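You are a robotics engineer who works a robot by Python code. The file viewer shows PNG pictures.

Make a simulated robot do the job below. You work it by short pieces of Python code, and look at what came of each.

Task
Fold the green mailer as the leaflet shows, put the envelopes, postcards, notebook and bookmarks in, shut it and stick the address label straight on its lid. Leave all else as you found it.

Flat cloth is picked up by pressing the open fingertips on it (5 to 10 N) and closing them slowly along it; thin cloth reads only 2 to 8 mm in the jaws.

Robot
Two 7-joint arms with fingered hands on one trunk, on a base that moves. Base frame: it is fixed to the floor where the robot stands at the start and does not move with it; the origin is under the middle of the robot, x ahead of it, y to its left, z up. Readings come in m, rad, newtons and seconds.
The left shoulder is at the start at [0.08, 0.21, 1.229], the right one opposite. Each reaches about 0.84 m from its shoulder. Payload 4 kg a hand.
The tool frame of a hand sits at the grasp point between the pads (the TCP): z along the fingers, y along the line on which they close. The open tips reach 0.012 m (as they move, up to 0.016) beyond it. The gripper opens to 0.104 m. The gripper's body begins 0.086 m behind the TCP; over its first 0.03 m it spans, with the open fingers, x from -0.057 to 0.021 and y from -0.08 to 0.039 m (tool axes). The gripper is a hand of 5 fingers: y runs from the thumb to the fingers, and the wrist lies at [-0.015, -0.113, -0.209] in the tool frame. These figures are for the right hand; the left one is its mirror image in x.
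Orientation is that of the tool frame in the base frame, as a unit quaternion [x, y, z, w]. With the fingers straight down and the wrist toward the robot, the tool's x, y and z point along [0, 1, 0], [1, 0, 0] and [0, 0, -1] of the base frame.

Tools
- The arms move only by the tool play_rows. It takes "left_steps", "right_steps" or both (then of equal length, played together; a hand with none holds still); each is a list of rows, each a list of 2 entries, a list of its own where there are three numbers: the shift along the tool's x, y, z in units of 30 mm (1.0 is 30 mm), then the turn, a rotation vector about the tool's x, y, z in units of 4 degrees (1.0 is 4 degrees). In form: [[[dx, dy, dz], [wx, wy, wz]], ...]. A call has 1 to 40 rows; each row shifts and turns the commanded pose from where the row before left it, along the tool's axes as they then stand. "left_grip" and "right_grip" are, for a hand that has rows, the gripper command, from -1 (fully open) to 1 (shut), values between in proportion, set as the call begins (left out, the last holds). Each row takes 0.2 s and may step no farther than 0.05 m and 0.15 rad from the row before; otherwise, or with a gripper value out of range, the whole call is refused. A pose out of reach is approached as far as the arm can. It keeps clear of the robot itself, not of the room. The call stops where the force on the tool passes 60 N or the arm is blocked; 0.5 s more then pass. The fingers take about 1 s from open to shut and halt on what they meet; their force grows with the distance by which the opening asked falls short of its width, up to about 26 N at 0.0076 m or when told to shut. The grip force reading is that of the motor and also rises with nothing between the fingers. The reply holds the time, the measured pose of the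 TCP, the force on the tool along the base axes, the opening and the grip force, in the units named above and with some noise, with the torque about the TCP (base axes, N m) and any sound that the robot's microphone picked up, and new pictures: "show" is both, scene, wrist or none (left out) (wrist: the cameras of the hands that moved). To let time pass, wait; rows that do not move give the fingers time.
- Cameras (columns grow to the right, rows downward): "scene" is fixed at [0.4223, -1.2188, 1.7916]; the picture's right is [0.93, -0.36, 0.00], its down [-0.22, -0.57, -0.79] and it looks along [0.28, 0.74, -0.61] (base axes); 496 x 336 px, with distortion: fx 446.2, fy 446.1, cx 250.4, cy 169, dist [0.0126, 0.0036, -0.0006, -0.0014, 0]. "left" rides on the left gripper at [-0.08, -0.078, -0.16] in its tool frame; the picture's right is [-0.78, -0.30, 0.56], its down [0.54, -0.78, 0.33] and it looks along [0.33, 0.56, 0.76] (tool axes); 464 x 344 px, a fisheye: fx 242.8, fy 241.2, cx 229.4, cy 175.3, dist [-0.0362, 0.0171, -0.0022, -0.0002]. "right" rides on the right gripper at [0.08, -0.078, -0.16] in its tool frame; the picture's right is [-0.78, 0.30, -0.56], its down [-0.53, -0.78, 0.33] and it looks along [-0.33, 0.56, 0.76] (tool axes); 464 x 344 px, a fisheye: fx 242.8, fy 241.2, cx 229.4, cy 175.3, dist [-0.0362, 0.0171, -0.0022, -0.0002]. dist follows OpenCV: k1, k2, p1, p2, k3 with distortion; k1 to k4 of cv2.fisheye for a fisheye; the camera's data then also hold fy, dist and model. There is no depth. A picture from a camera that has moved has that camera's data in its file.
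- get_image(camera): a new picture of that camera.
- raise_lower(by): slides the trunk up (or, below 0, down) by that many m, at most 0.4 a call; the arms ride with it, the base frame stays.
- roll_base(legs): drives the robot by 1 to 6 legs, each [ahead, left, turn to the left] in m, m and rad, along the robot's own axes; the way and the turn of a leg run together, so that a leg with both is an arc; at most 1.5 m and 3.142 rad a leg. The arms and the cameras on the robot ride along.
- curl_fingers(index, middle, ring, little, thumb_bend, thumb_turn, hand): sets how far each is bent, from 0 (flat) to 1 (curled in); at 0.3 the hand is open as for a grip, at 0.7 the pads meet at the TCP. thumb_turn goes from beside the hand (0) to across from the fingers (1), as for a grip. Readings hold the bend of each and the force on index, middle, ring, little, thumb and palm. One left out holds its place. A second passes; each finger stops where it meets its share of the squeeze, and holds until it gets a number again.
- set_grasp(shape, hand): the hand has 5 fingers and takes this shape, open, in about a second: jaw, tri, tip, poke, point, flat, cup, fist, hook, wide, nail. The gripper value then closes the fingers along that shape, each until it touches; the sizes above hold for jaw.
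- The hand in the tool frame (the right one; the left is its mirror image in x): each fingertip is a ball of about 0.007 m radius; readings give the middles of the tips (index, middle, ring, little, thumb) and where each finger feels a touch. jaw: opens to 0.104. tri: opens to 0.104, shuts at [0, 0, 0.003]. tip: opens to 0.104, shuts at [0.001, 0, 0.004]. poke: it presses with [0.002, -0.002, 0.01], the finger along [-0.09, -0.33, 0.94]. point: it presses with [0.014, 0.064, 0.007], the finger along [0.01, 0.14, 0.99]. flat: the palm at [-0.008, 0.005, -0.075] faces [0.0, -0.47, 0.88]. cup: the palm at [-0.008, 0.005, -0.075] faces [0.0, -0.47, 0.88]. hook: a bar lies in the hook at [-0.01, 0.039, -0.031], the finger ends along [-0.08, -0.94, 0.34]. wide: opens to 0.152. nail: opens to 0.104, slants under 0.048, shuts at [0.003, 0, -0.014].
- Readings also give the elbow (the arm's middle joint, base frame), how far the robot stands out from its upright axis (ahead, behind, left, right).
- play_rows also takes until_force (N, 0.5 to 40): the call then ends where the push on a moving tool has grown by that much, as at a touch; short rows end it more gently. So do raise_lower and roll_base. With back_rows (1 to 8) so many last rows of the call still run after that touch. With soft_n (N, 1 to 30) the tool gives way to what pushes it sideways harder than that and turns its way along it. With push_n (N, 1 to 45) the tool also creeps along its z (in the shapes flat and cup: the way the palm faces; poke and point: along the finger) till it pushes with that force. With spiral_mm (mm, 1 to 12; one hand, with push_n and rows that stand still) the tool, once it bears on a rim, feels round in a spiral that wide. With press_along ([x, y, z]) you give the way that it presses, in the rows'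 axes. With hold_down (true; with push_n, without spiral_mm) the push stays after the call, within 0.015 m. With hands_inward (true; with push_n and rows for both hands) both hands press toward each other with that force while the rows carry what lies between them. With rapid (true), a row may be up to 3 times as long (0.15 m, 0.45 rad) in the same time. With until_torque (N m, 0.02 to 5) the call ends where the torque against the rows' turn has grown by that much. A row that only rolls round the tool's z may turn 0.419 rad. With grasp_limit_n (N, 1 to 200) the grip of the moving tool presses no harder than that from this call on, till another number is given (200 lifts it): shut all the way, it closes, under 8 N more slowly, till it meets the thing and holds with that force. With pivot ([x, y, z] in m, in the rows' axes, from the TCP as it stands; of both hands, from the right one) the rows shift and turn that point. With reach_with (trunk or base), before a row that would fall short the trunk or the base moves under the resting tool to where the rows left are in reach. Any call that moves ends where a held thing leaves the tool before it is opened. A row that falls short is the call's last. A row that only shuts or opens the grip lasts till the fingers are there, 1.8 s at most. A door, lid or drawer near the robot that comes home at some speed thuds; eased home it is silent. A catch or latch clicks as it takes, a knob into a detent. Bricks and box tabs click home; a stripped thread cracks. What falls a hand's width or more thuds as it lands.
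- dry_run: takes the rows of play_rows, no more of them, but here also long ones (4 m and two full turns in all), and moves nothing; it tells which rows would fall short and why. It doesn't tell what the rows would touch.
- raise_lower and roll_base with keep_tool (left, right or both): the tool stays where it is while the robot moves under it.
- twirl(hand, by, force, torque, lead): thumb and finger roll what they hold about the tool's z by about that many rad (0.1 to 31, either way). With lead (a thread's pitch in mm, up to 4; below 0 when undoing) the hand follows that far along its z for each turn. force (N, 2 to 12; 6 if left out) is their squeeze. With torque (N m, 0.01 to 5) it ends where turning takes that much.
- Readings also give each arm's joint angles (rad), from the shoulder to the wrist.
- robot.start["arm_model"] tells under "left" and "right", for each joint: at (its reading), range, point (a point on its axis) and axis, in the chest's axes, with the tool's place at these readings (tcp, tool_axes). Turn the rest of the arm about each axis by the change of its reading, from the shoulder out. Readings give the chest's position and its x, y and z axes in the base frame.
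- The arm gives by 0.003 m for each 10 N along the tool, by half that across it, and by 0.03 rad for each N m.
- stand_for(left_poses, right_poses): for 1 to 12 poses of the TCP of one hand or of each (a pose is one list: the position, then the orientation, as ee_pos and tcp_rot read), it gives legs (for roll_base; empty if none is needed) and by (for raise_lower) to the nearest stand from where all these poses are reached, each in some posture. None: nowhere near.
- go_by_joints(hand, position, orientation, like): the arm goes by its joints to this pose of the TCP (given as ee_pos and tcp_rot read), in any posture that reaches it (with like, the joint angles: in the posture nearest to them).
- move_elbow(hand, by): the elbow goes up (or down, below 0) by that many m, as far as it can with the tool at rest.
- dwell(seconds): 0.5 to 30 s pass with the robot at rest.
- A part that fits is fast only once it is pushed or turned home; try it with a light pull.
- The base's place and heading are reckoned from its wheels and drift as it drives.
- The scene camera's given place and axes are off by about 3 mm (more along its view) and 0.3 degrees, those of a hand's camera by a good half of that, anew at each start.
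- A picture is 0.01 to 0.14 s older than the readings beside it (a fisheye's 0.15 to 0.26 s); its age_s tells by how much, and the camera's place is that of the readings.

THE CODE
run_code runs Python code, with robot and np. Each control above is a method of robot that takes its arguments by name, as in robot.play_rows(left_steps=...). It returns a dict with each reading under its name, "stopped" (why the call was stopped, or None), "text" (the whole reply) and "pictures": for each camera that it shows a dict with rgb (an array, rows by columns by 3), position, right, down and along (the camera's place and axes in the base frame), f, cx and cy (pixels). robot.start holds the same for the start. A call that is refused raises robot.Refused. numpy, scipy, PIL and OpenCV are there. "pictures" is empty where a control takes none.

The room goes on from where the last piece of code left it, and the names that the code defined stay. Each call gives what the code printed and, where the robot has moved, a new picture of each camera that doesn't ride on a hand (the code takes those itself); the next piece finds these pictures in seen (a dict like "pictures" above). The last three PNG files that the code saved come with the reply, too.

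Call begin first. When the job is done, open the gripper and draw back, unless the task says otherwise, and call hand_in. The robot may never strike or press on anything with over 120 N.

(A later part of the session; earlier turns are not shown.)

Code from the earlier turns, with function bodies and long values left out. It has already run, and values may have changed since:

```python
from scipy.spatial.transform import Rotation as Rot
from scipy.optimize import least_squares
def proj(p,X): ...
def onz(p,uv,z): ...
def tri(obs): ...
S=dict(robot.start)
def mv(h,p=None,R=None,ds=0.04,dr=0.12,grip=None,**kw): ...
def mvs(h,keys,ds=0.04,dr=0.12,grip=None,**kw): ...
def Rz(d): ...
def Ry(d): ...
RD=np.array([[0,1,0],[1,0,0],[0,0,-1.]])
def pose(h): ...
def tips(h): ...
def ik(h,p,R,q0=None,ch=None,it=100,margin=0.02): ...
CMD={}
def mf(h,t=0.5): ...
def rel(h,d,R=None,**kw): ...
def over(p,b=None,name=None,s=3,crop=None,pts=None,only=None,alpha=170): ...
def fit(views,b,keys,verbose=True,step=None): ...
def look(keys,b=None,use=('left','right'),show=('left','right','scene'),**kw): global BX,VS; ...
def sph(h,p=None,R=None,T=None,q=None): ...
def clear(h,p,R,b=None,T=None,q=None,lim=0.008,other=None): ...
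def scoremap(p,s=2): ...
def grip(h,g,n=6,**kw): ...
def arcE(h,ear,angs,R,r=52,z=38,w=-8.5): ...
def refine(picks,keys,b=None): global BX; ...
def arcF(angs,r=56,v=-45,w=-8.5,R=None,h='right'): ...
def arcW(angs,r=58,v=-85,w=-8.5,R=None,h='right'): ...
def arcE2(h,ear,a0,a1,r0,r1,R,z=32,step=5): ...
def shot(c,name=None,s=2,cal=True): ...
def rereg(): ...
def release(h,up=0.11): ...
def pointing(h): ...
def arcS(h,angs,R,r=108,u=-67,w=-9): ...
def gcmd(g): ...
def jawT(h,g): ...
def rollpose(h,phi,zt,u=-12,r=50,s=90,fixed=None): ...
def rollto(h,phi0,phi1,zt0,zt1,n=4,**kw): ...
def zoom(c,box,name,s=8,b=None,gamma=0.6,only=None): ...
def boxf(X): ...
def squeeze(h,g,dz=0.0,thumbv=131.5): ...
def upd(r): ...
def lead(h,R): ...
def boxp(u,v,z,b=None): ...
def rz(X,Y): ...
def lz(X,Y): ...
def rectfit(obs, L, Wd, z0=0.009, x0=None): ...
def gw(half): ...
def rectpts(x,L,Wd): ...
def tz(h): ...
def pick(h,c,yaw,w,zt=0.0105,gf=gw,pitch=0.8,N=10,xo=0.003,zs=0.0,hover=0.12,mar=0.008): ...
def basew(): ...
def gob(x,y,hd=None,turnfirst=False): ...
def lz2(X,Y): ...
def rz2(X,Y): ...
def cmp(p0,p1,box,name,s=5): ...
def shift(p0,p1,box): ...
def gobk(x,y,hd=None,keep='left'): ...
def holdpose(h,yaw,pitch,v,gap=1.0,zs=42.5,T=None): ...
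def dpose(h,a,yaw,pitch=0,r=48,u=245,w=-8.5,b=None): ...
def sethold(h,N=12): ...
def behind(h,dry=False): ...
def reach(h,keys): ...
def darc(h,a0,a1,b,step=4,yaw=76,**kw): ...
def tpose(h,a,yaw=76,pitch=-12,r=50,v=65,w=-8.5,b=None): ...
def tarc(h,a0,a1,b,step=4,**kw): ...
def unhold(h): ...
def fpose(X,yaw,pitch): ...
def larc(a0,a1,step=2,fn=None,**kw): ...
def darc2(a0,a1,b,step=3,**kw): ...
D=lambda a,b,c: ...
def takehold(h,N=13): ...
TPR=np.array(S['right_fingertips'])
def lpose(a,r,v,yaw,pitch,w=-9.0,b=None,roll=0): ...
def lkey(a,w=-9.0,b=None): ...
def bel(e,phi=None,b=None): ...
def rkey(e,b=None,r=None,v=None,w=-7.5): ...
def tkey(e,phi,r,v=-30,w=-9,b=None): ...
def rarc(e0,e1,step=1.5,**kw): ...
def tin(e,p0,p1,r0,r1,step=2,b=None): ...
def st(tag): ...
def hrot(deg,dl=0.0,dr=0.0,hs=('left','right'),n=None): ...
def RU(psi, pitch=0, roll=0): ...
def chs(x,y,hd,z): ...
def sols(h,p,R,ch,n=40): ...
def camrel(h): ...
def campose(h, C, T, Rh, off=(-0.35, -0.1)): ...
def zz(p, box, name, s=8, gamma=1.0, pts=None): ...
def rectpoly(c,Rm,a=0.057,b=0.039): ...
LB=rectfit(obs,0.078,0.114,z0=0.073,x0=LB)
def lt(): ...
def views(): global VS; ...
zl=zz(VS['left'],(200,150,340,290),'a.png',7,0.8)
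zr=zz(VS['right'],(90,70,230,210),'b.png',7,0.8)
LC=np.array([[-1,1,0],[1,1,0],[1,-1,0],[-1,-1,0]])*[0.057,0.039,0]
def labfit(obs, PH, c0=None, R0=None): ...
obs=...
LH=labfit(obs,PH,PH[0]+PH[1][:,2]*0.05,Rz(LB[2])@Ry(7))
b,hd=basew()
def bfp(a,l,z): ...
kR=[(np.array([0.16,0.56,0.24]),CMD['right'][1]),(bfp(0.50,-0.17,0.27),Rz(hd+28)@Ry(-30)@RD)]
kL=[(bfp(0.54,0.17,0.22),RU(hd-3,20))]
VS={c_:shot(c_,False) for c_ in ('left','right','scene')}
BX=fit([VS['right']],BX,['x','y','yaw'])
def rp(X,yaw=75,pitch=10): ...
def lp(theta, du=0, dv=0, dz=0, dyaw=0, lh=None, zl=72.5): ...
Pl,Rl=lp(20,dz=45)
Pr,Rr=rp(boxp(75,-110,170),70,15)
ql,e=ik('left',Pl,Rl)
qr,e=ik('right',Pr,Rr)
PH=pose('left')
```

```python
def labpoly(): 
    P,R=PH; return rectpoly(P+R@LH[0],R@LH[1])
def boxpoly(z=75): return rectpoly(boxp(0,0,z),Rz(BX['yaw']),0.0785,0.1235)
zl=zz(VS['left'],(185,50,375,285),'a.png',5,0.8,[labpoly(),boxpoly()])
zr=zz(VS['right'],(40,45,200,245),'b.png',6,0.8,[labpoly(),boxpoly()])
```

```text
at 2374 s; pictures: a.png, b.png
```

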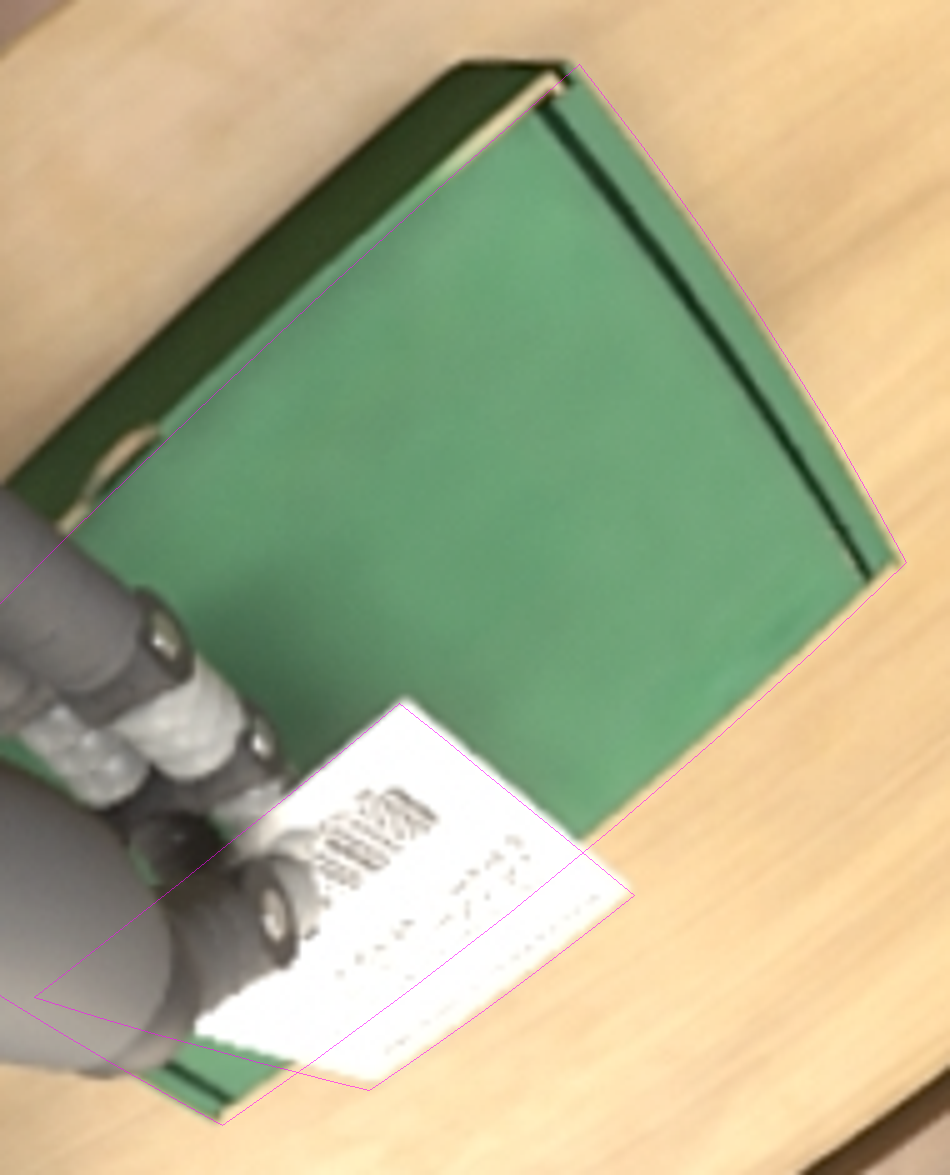

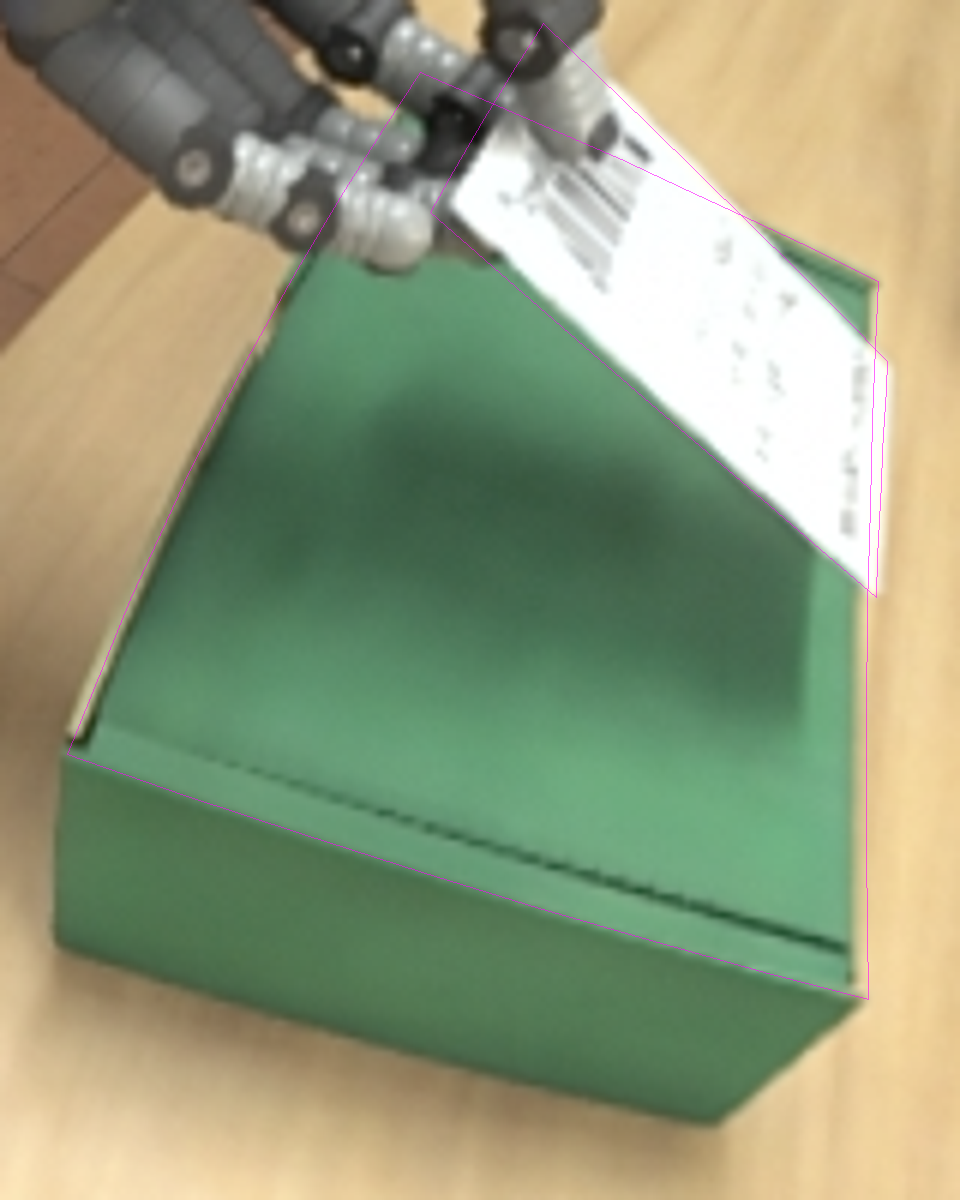

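```python
obs=[(VS['left'],zl(405,697),0),(VS['left'],zl(633,892),1),(VS['left'],zl(372,1083),2),
     (VS['right'],zr(892,362),1),(VS['right'],zr(883,598),2),(VS['right'],zr(452,203),3)]
LH=labfit(obs,PH)
# mailer: side wall top corners
ob=[(VS['left'],zl(572,66),0),(VS['left'],zl(900,560),1),(VS['left'],zl(220,1120),2),(VS['right'],zr(875,287),1),(VS['right'],zr(866,1000),2),(VS['right'],zr(66,752),3)]
def f(x):
    C=np.array([[-1,1],[1,1],[1,-1],[-1,-1]])*[x[4]/2,x[5]/2]
    return np.concatenate([proj(p,np.r_[x[:2],x[3]]+Rz(x[2])@np.r_[C[k],0])-np.array(uv) for p,uv,k in ob])
s=least_squares(f,[BX['x'],BX['y'],BX['yaw'],0.075,0.157,0.247],x_scale=[.001,.001,1,.001,.001,.001]); print(s.x.round(4),s.fun.round(1))
np.set_printoptions(precision=4)
print(s.x)
```

```text
res [ 0.8  0.7  0.5 -0.7  0.7  1.5 -1.1  0.7 -0.3 -0.3 -1.3  0.4]
world [ 0.125 -0.12   0.137] [-2.773 20.738 -1.401]
tool [ 2.537 -7.563 48.817] [ -0.583  -6.383 -11.327] pinch in label [-46.286   2.311  -0.992]
[ 0.12  -0.099 -1.692  0.074  0.157  0.245] [ 0.1 -0.1  0.   0.4  0.5  0.1  0.1 -0.2 -0.6 -0.2 -0.1  0.4]
[ 0.1205 -0.0993 -1.6922  0.0738  0.157   0.2453]
at 2374 s; pictures: none, as the robot has not moved
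```

```python
BX=dict(BX,x=float(s.x[0]),y=float(s.x[1]),yaw=float(s.x[2]))
P_,R_=lp(22.5,dz=4,zl=74); print(clear('left',P_,R_,lim=0.015))
mv('left',P_+[0,0,0.012],R_,ds=0.01,dr=0.05,quiet=True)
mv('left',P_,R_,ds=0.003,quiet=True,until_force=2); print(mf('left'),pose('left')[0]-P_,S['left_finger forces'])
Pr,Rr=rp(boxp(75,-95,135),70,15)
if reach('right',[(Pr,Rr)]): mv('right',Pr,Rr,quiet=True)
upd(robot.dwell(seconds=0.8))
VS={c_:shot(c_,False) for c_ in ('left','right')}; PH=pose('left')
def tgt(): return rectpoly(boxp(0,-20,73.5),Rz(BX['yaw']))
zl=zz(VS['left'],(215,150,365,290),'a.png',7,0.8,[labpoly(),boxpoly(74),tgt()])
zr=zz(VS['right'],(40,60,230,260),'b.png',6,0.8,[labpoly(),boxpoly(74),tgt()])
```

```text
F:f1=9 F:f2=13
[ 0.2652 -0.0903  0.17  ] [-0.0008 -0.0012 -0.0003] [4.7, 1.4, 0.7, 0.0, 6.9, 0.1]
at 2379 s; pictures: scene, a.png, b.png
```

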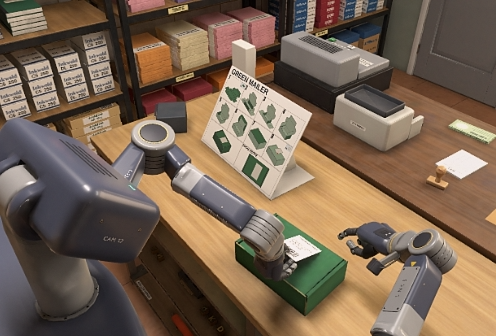

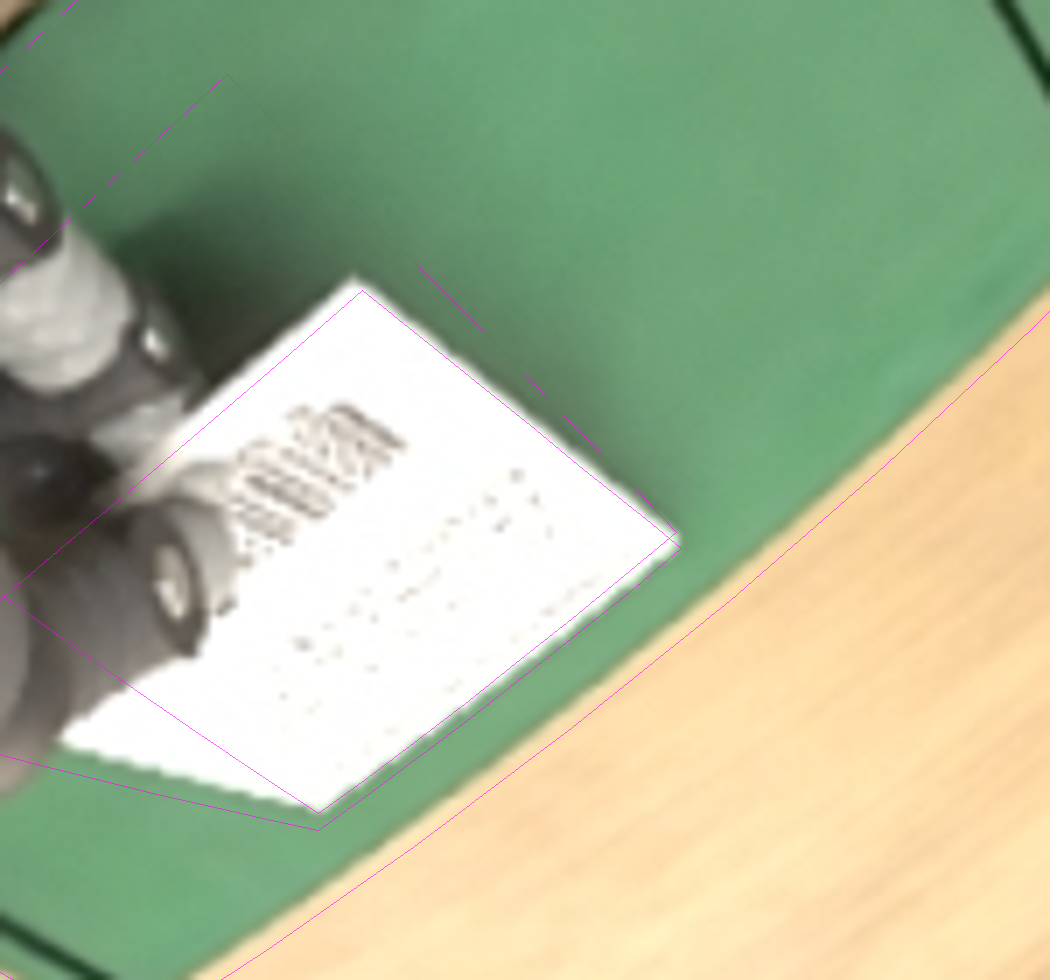

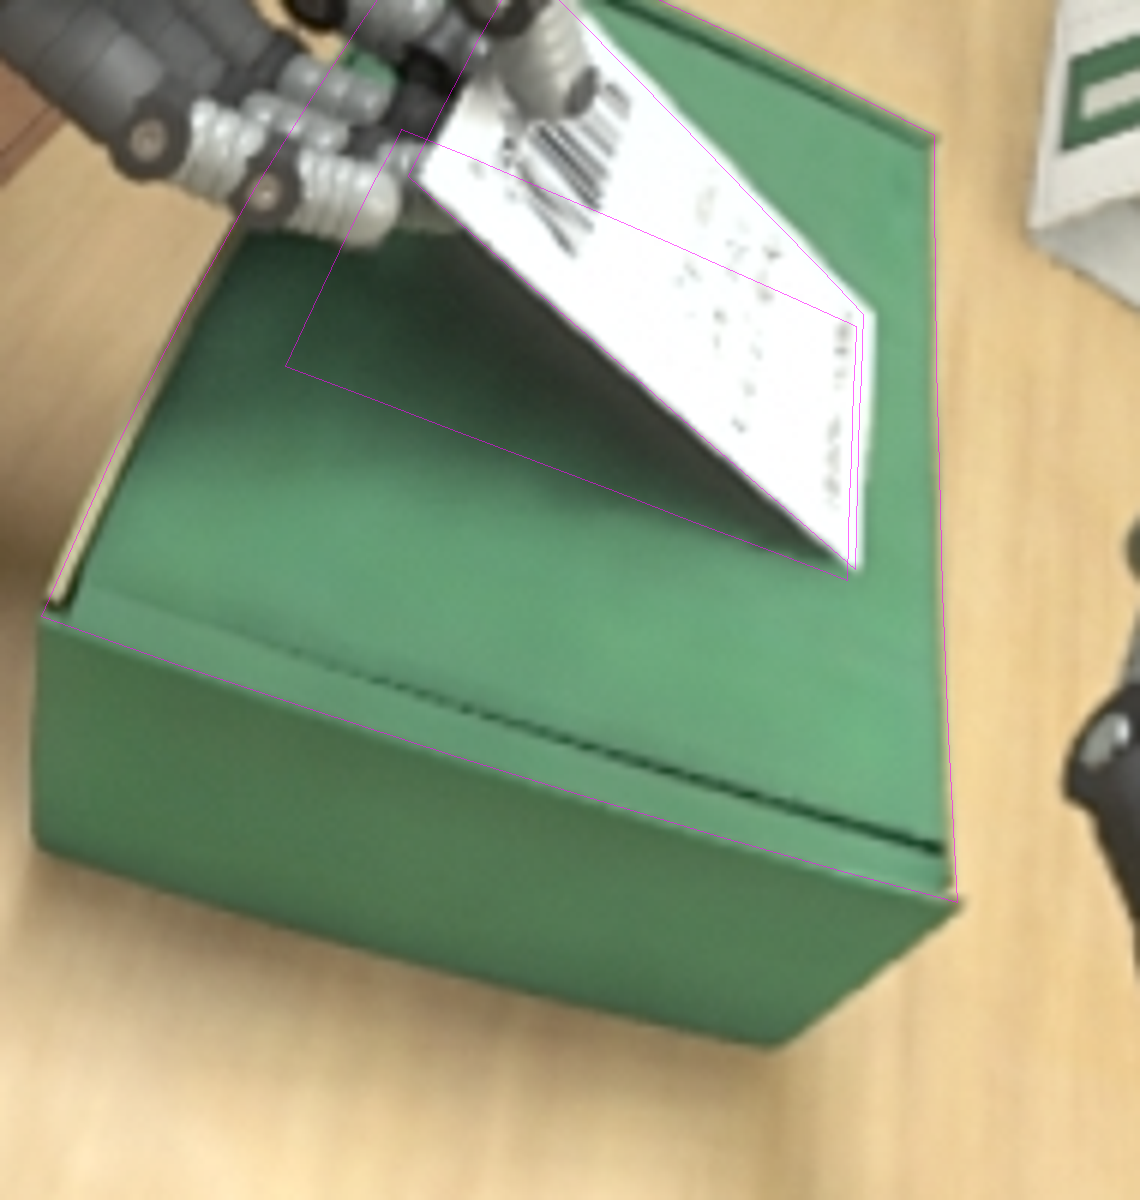

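```python
for nm,p,z_,lab,back in (('L',VS['left'],zl,[(680,540),(320,810)],[(1048,288),(800,517),(500,750),(180,975)]),('R',VS['right'],zr,[(877,315),(860,572)],[(932,180),(934,400),(938,600),(945,830)])):
    for h in (0.0745,0.077):
        print(nm,h,[boxf(onz(p,z_(*u),h)).round(1)[:2] for u in lab])
    print('  back',[boxf(onz(p,z_(*u),0.074)).round(1)[:2] for u in back])
print([boxf(tri([(VS['left'],zl(*a)),(VS['right'],zr(*b))])[0]) for a,b in (((680,540),(877,315)),((320,810),(860,572)))])
print(boxf(tri([(VS['left'],zl(355,276)),(VS['right'],zr(560,-18))])[0]))
obs=[(VS['left'],zl(355,276),0),(VS['left'],zl(680,540),1),(VS['left'],zl(320,810),2),
     (VS['right'],zr(877,315),1),(VS['right'],zr(860,572),2),(VS['right'],zr(415,172),3)]
LH2=labfit(obs,PH); print(boxf(PH[0]+(LH2[0]+LC@LH2[1].T)@PH[1].T))
```

```text
L 0.0745 [array([58. , 18.7]), array([ 55.4, -57.7])]
L 0.077 [array([55.4, 18.9]), array([ 52.9, -56.5])]
  back [array([73.8, 94.2]), array([73.7, 36.1]), array([ 71.3, -29.1]), array([  70.6, -103.6])]
R 0.0745 [array([61.7, 25.3]), array([ 59.1, -56.7])]
R 0.077 [array([60.2, 21.6]), array([ 57.7, -59.3])]
  back [array([77.7, 98.3]), array([77.5,  4.7]), array([ 77.2, -55.7]), array([  76.7, -109.4])]
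[array([58.0474, 19.1691, 77.0971]), array([ 57.5093, -57.908 ,  74.4208])]
[-43.9443  18.6919 117.9525]
res [ 1.3  0.5  0.6 -0.   0.6  2.2 -2.6  0.  -0.8 -0.5 -0.8  1.2]
world [ 0.1238 -0.1194  0.0985] [-1.3159 22.4192 -0.0486]
tool [ 1.8072 -6.5162 49.6021] [ -0.4457  -6.4469 -11.7804] pinch in label [-46.9393   1.4647   0.0528]
[[-49.0882  18.6863 120.1779]
 [ 56.2932  19.3784  76.7006]
 [ 56.8307 -58.6198  76.7617]
 [-48.5508 -59.3118 120.239 ]]
at 2379 s; pictures: none, as the robot has not moved
```

```python
rel('left',D(-0.002,0.0005,0.001),quiet=True)
rel('left',[0,0,-0.0045],ds=0.001,quiet=True,until_force=2); print(mf('left'),S['left_finger forces'],boxf(pose('left')[0]))
print([l for l in S['text'].split('\n') if 'sound' in l or 'hear' in l])
upd(robot.dwell(seconds=0.5))
VS={c_:shot(c_,False) for c_ in ('left','right')}; PH=pose('left')
zl=zz(VS['left'],(215,150,365,290),'a.png',7,0.8)
zr=zz(VS['right'],(40,60,230,260),'b.png',6,0.8)
```

```text
[-0.0661 -0.0114  0.1   ] [4.5, 1.2, 0.7, 0.0, 6.6, 0.0] [-44.3694 -19.0534 113.8   ]
[]
at 2382 s; pictures: scene, a.png, b.png
```

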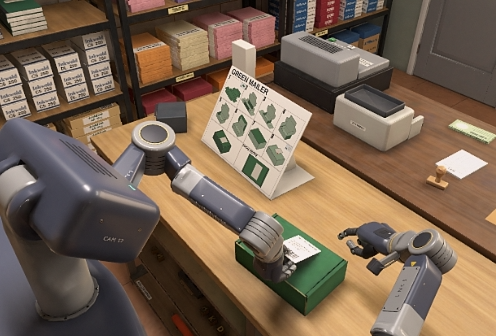

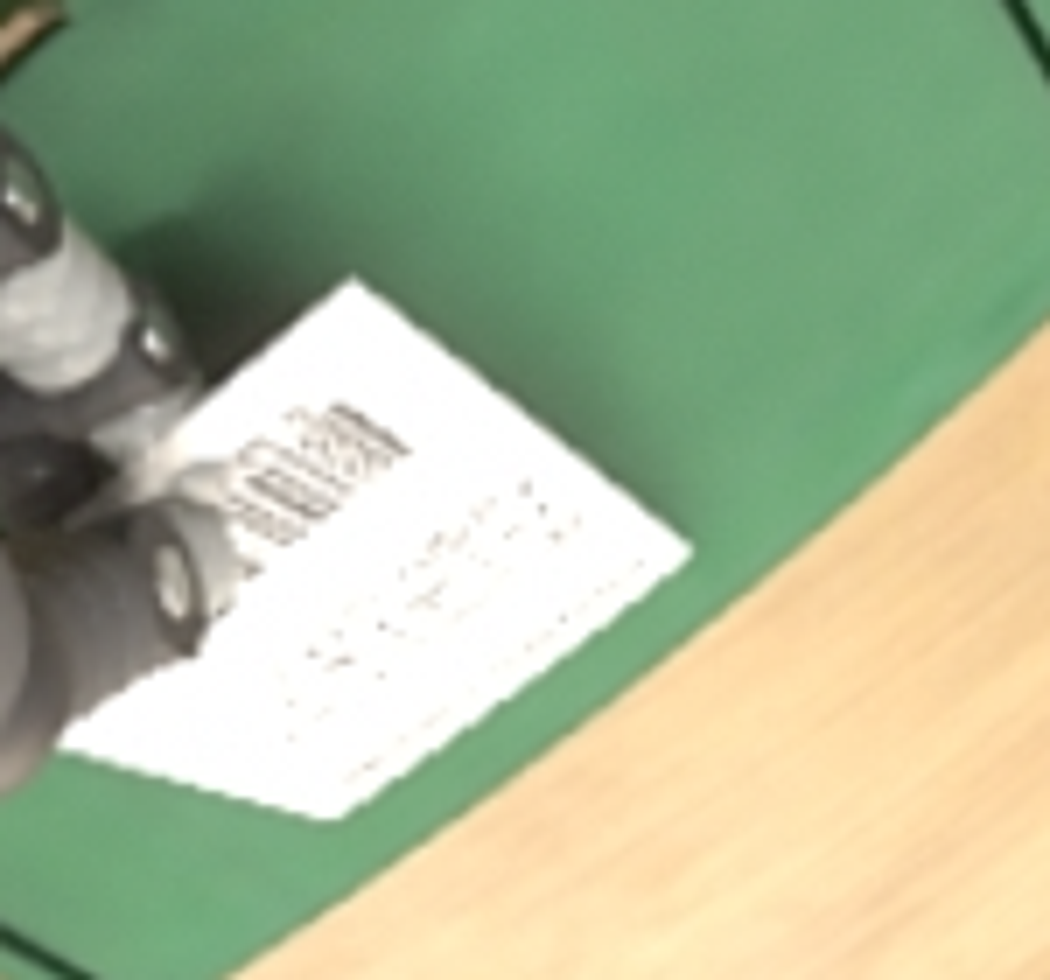

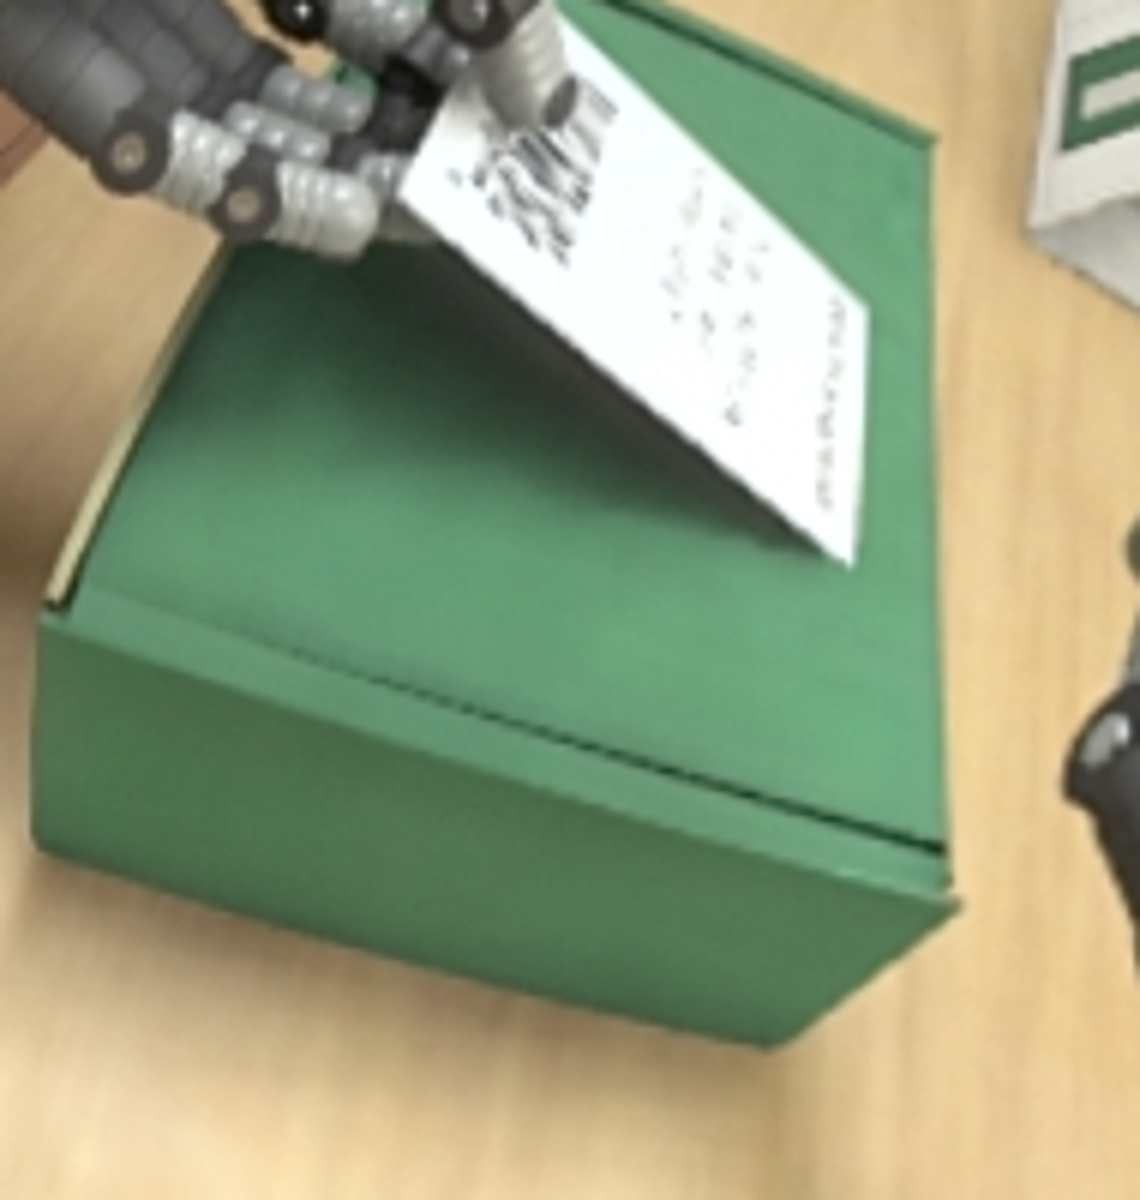

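```python
for nm,p,z_,lab,back in (('L',VS['left'],zl,[(695,550),(333,825)],[(1048,322),(800,548),(500,778),(225,975)]),('R',VS['right'],zr,[(868,308),(853,568)],[(930,180),(934,400),(938,600),(945,830)])):
    for h in (0.075,):
        print(nm,h,[boxf(onz(p,z_(*u),h)).round(1)[:2] for u in lab])
    print('  back',[boxf(onz(p,z_(*u),0.0745)).round(1)[:2] for u in back])
print([boxf(tri([(VS['left'],zl(*a)),(VS['right'],zr(*b))])[0]) for a,b in (((695,550),(868,308)),((333,825),(853,568)))])
obs=[(VS['left'],zl(355,274),0),(VS['left'],zl(695,550),1),(VS['left'],zl(333,825),2),
     (VS['right'],zr(868,308),1),(VS['right'],zr(853,568),2),(VS['right'],zr(397,193),3)]
LH2=labfit(obs,PH); print(boxf(PH[0]+(LH2[0]+LC@LH2[1].T)@PH[1].T))
Pr,Rr=rp(boxp(50,-20,95),70,15); qr,e=ik('right',Pr,Rr); print(qr,e,clear('right',Pr,Rr,q=qr,other=sph('left',q=np.array(S['left_joint angles'])),lim=0.05))
```

```text
L 0.075 [array([57.3, 18.6]), array([ 55.5, -58.4])]
  back [array([75.1, 89.4]), array([74.7, 31.7]), array([ 72.1, -33.2]), array([ 72.6, -97.7])]
R 0.075 [array([59. , 25.6]), array([ 57.3, -56.9])]
  back [array([76.8, 96.8]), array([77.3,  4. ]), array([ 77. , -56.2]), array([  76.5, -109.8])]
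[array([55.7061, 19.128 , 78.2944]), array([ 56.1027, -58.2286,  75.5338])]
res [ 0.8  0.6  0.6 -0.3  0.7  1.2 -1.6  0.5 -0.1 -0.1 -1.2  0.4]
world [ 0.1223 -0.1198  0.097 ] [-0.6736 20.6303  0.5585]
tool [ 1.5208 -8.0448 49.0479] [  0.581   -8.0078 -11.4787] pinch in label [-46.5626   2.0601  -0.1569]
[[-51.5028  17.6131 117.4835]
 [ 55.1699  19.5095  77.3171]
 [ 56.2885 -58.4792  76.6055]
 [-50.3842 -60.3757 116.7719]]
[ 0.0506  0.9926 -0.5726  0.8504 -1.9313  1.1825  2.1524] 2.937557477807588e-06 lid:f0=18 lid:f1=26 B:f0=27 lid:f2=29 B:f2=29 B:f1=30 lid:th=36
at 2382 s; pictures: none, as the robot has not moved
```

```python
rel('left',D(-0.002,0,0.0005),quiet=True)
k=[rp(boxp(50,-25,120),70,15),rp(boxp(47,-20,94),70,15)]
if reach('right',k): mvs('right',k,ds=0.015,quiet=True)
f0=mf('right'); print(f0,boxf(tips('right')[0]))
for i in range(12):
    rel('right',[0,0,-0.003 if i<2 else -0.0012],quiet=True)
    f=mf('right'); print(i,f.round(1),boxf(tips('right')[0]).round(1),S['right_finger forces'][0],S['left_finger forces'])
    if S['right_finger forces'][0]>1.5 or f[2]>2: break
VS={c_:shot(c_,False) for c_ in ('left','right')}; PH=pose('left')
zl=zz(VS['left'],(215,150,365,290),'a.png',7,0.8)
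zr=zz(VS['right'],(60,60,300,290),'b.png',4,0.8)
```

```text
[-0.3268 -0.1836 -0.05  ] [ 47.65   -18.2973  99.4666]
0 [-0.  -0.1 -0.3] [ 48.6 -17.5  95.1] 0.0 [4.6, 1.0, 1.0, 0.0, 6.7, 0.0]
1 [-0.4 -0.3 -0.1] [ 48.8 -17.1  93.4] 0.1 [4.5, 1.0, 1.0, 0.0, 6.6, 0.1]
2 [-0.3 -0.   0.1] [ 48.9 -17.2  91.6] 0.1 [4.6, 0.9, 1.0, 0.0, 6.6, 0.1]
3 [ 0.3 -0.1  0.2] [ 48.6 -17.   89.8] 0.0 [5.0, 1.1, 1.0, 0.0, 7.2, 0.0]
4 [-0.1 -0.4  0.2] [ 48.2 -18.3  87.8] 0.0 [4.9, 1.1, 1.1, 0.0, 7.2, 0.0]
5 [ 0.1  0.  -0.2] [ 48.5 -18.6  89. ] 0.1 [5.0, 1.2, 1.1, 0.1, 7.2, 0.0]
6 [ 0.1 -0.1  0.1] [ 47.3 -18.3  86. ] 0.1 [4.8, 1.2, 0.9, 0.1, 7.0, 0.1]
7 [ 0.  -0.4  0.3] [ 48.5 -18.3  85.4] 0.3 [5.2, 1.2, 0.7, 0.0, 6.8, 0.0]
8 [-0.  -0.   0.4] [ 48.6 -18.8  84.8] 0.6 [5.3, 1.3, 0.6, 0.0, 7.0, 0.1]
9 [0.  0.5 0.9] [ 48.1 -19.7  83.5] 1.2 [5.2, 1.2, 0.6, 0.1, 7.0, 0.0]
10 [ 0.4 -0.4  2.2] [ 47.6 -18.3  81.1] 2.3 [5.2, 1.3, 0.6, 0.1, 7.0, 0.0]
at 2396 s; pictures: scene, a.png, b.png
```

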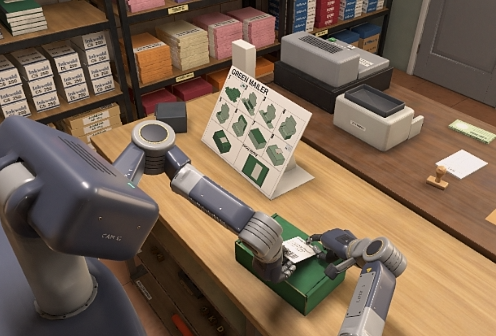

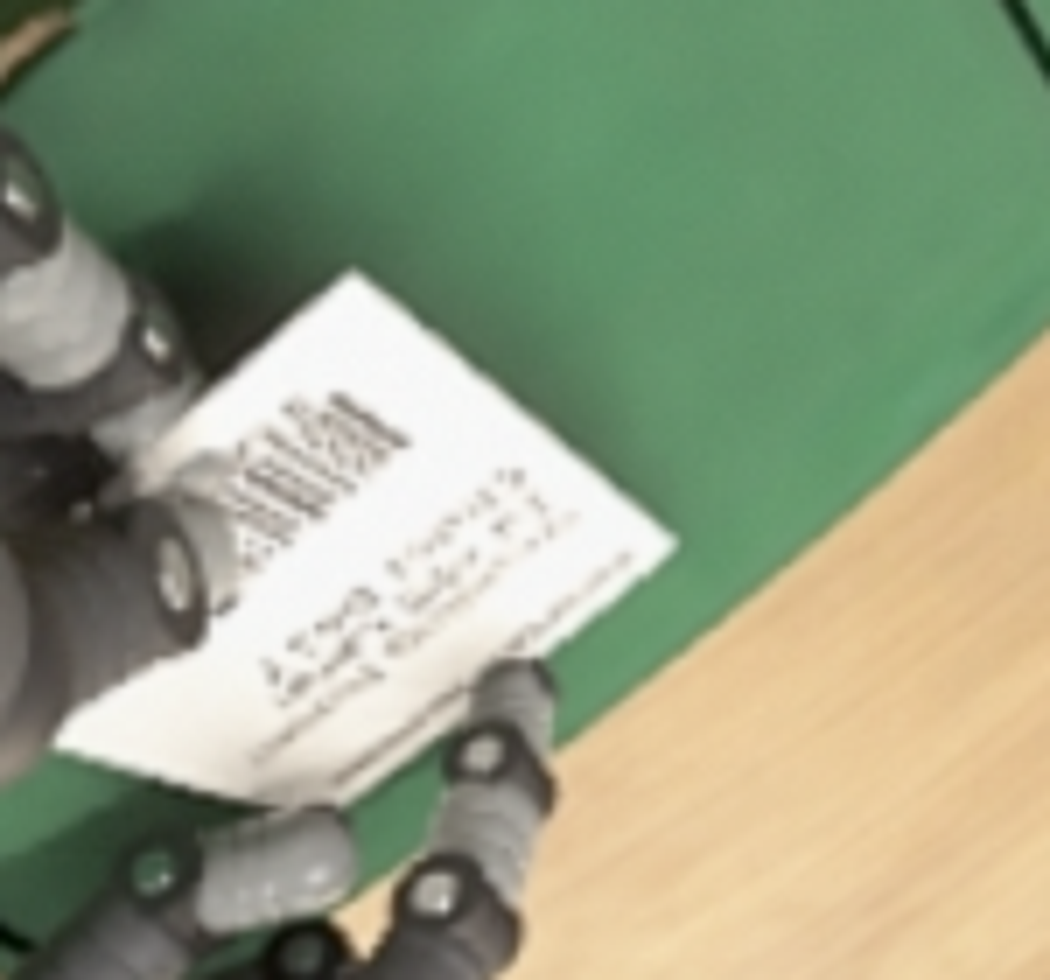

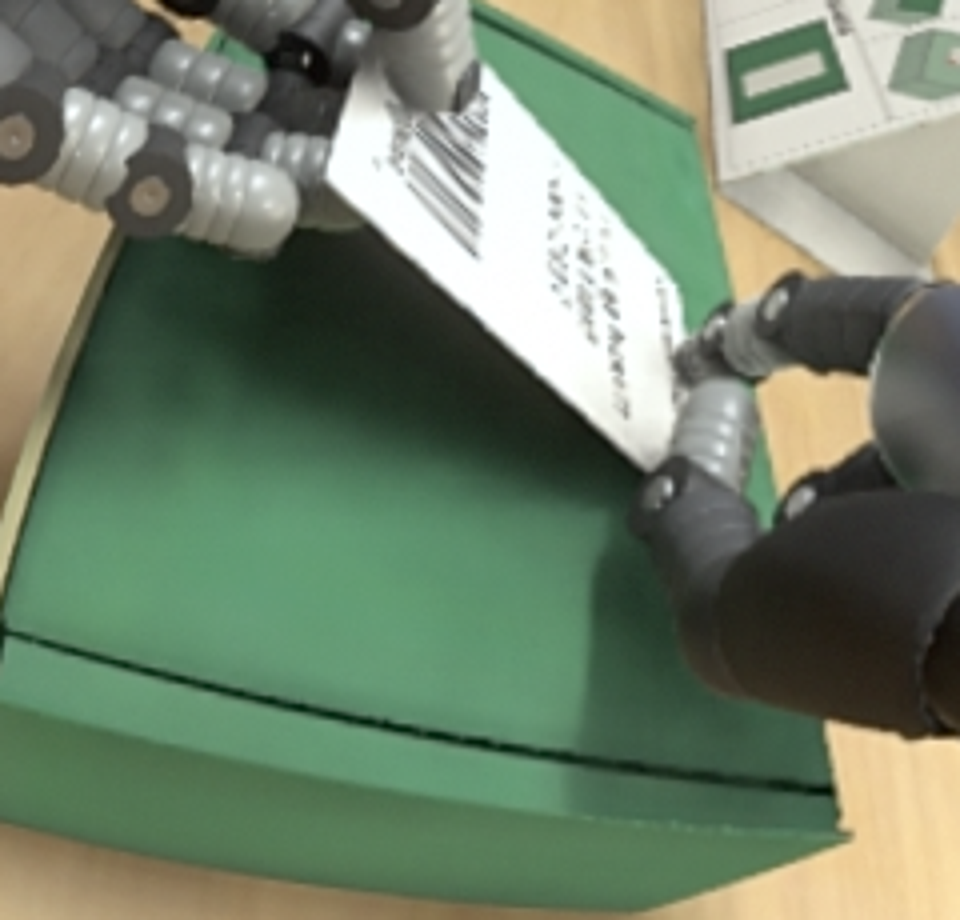

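```python
print(S['left_bend'])
r=upd(robot.curl_fingers(hand='left',thumb_bend=0.55)); print(S['left_bend'],S['left_finger forces'],S['left_fingertips'],S['right_finger forces'],mf('left'))
VS={c_:shot(c_,False) for c_ in ('left','right')}; PH=pose('left')
zl=zz(VS['left'],(215,150,365,290),'a.png',7,0.8)
zr=zz(VS['right'],(60,60,300,290),'b.png',4,0.8)
```

```text
[0.7, 0.71, 0.71, 0.72, 0.71, 1.0]
[0.7, 0.71, 0.71, 0.72, 0.58, 1.0] [0.2, 0.0, 0.0, 0.0, 0.1, 0.0] [[-0.006, 0.0044, 0.0044], [0.0109, 0.0038, 0.0039], [0.0267, 0.0011, -0.0006], [0.0427, 0.0022, -0.0118], [0.0007, -0.0283, 0.0048]] [3.0, 0.1, 0.0, 0.0, 0.0, 0.1] [-0.2653 -0.0141 -0.02  ]
at 2398 s; pictures: scene, a.png, b.png
```

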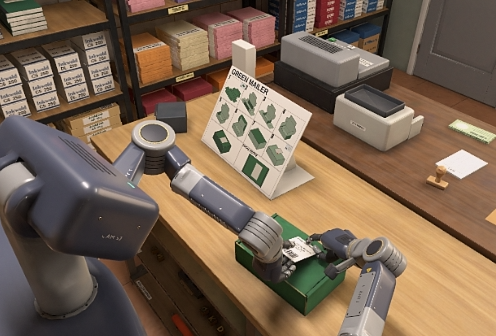

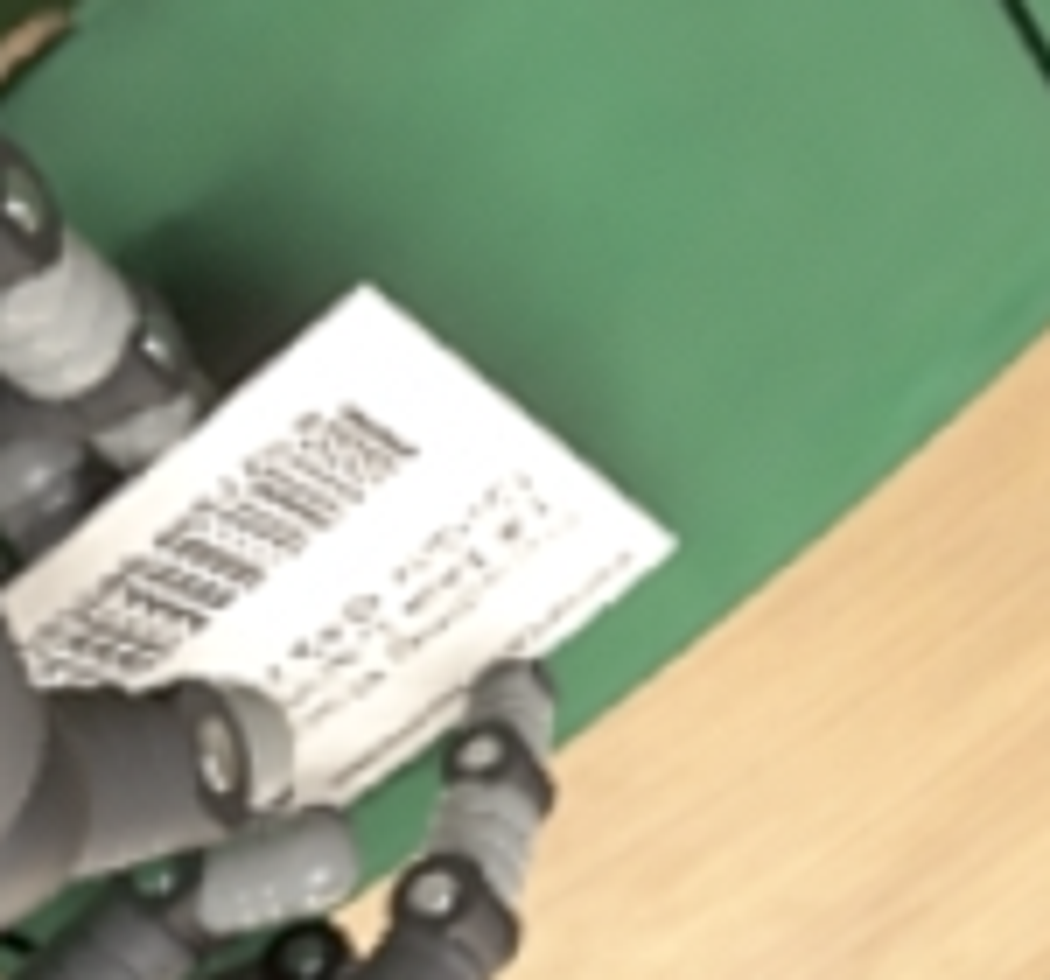

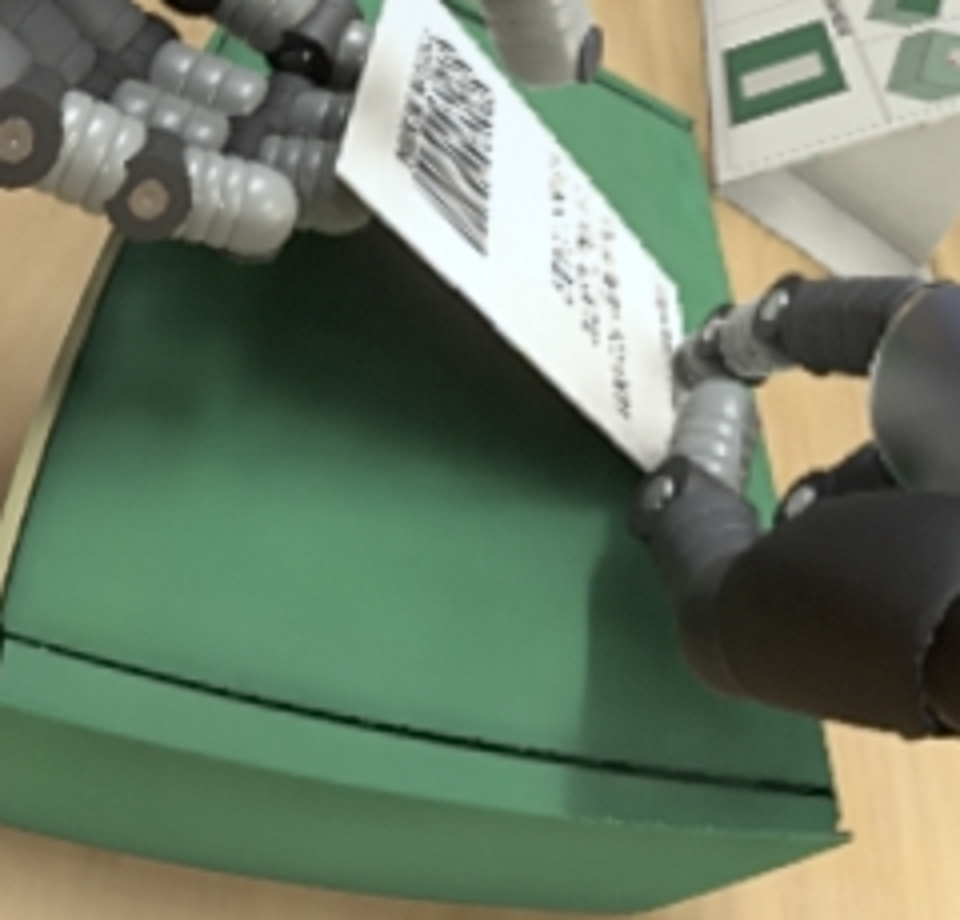

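```python
for i in range(4):
    r=rel('left',D(-0.008,0,0),ds=0.002,quiet=True,ok=True); f=mf('left')
    print(i,f.round(1),S['left_finger forces'],S['right_finger forces'][0],boxf(tips('left')[0]).round(1),boxf(tips('right')[0]).round(1),[l for l in r['text'].split('\n') if 'sound' in l or 'hear' in l])
    if i==1: zz(shot('right',False),(60,60,300,290),'c.png',4,0.8)
    if np.linalg.norm(f)>3: break
VS={c_:shot(c_,False) for c_ in ('left','right')}; PH=pose('left')
zl=zz(VS['left'],(200,130,380,310),'a.png',6,0.8,[tgt()])
zr=zz(VS['right'],(60,60,300,290),'b.png',4,0.8,[tgt()])
```

```text
0 [-0.1  0.3 -0. ] [0.1, 0.1, 0.1, 0.1, 0.0, 0.0] 2.4 [-52.7 -11.7 109.7] [ 47.6 -18.6  81. ] []
1 [ 0.1 -0.  -0.2] [0.2, 0.0, 0.0, 0.0, 0.0, 0.0] 2.2 [-60.  -12.5 109.8] [ 47.5 -18.5  80.8] []
2 [-0.1  0.1  0.2] [0.0, 0.1, 0.0, 0.1, 0.1, 0.0] 0.4 [-70.3  -9.6 109.5] [ 48.7 -17.2  82.3] []
3 [ 0.2  0.  -0.5] [0.1, 0.0, 0.1, 0.0, 0.0, 0.0] 0.3 [-77.7  -9.7 109.6] [ 47.5 -18.2  82.1] []
at 2405 s; pictures: scene, c.png, a.png, b.png
```

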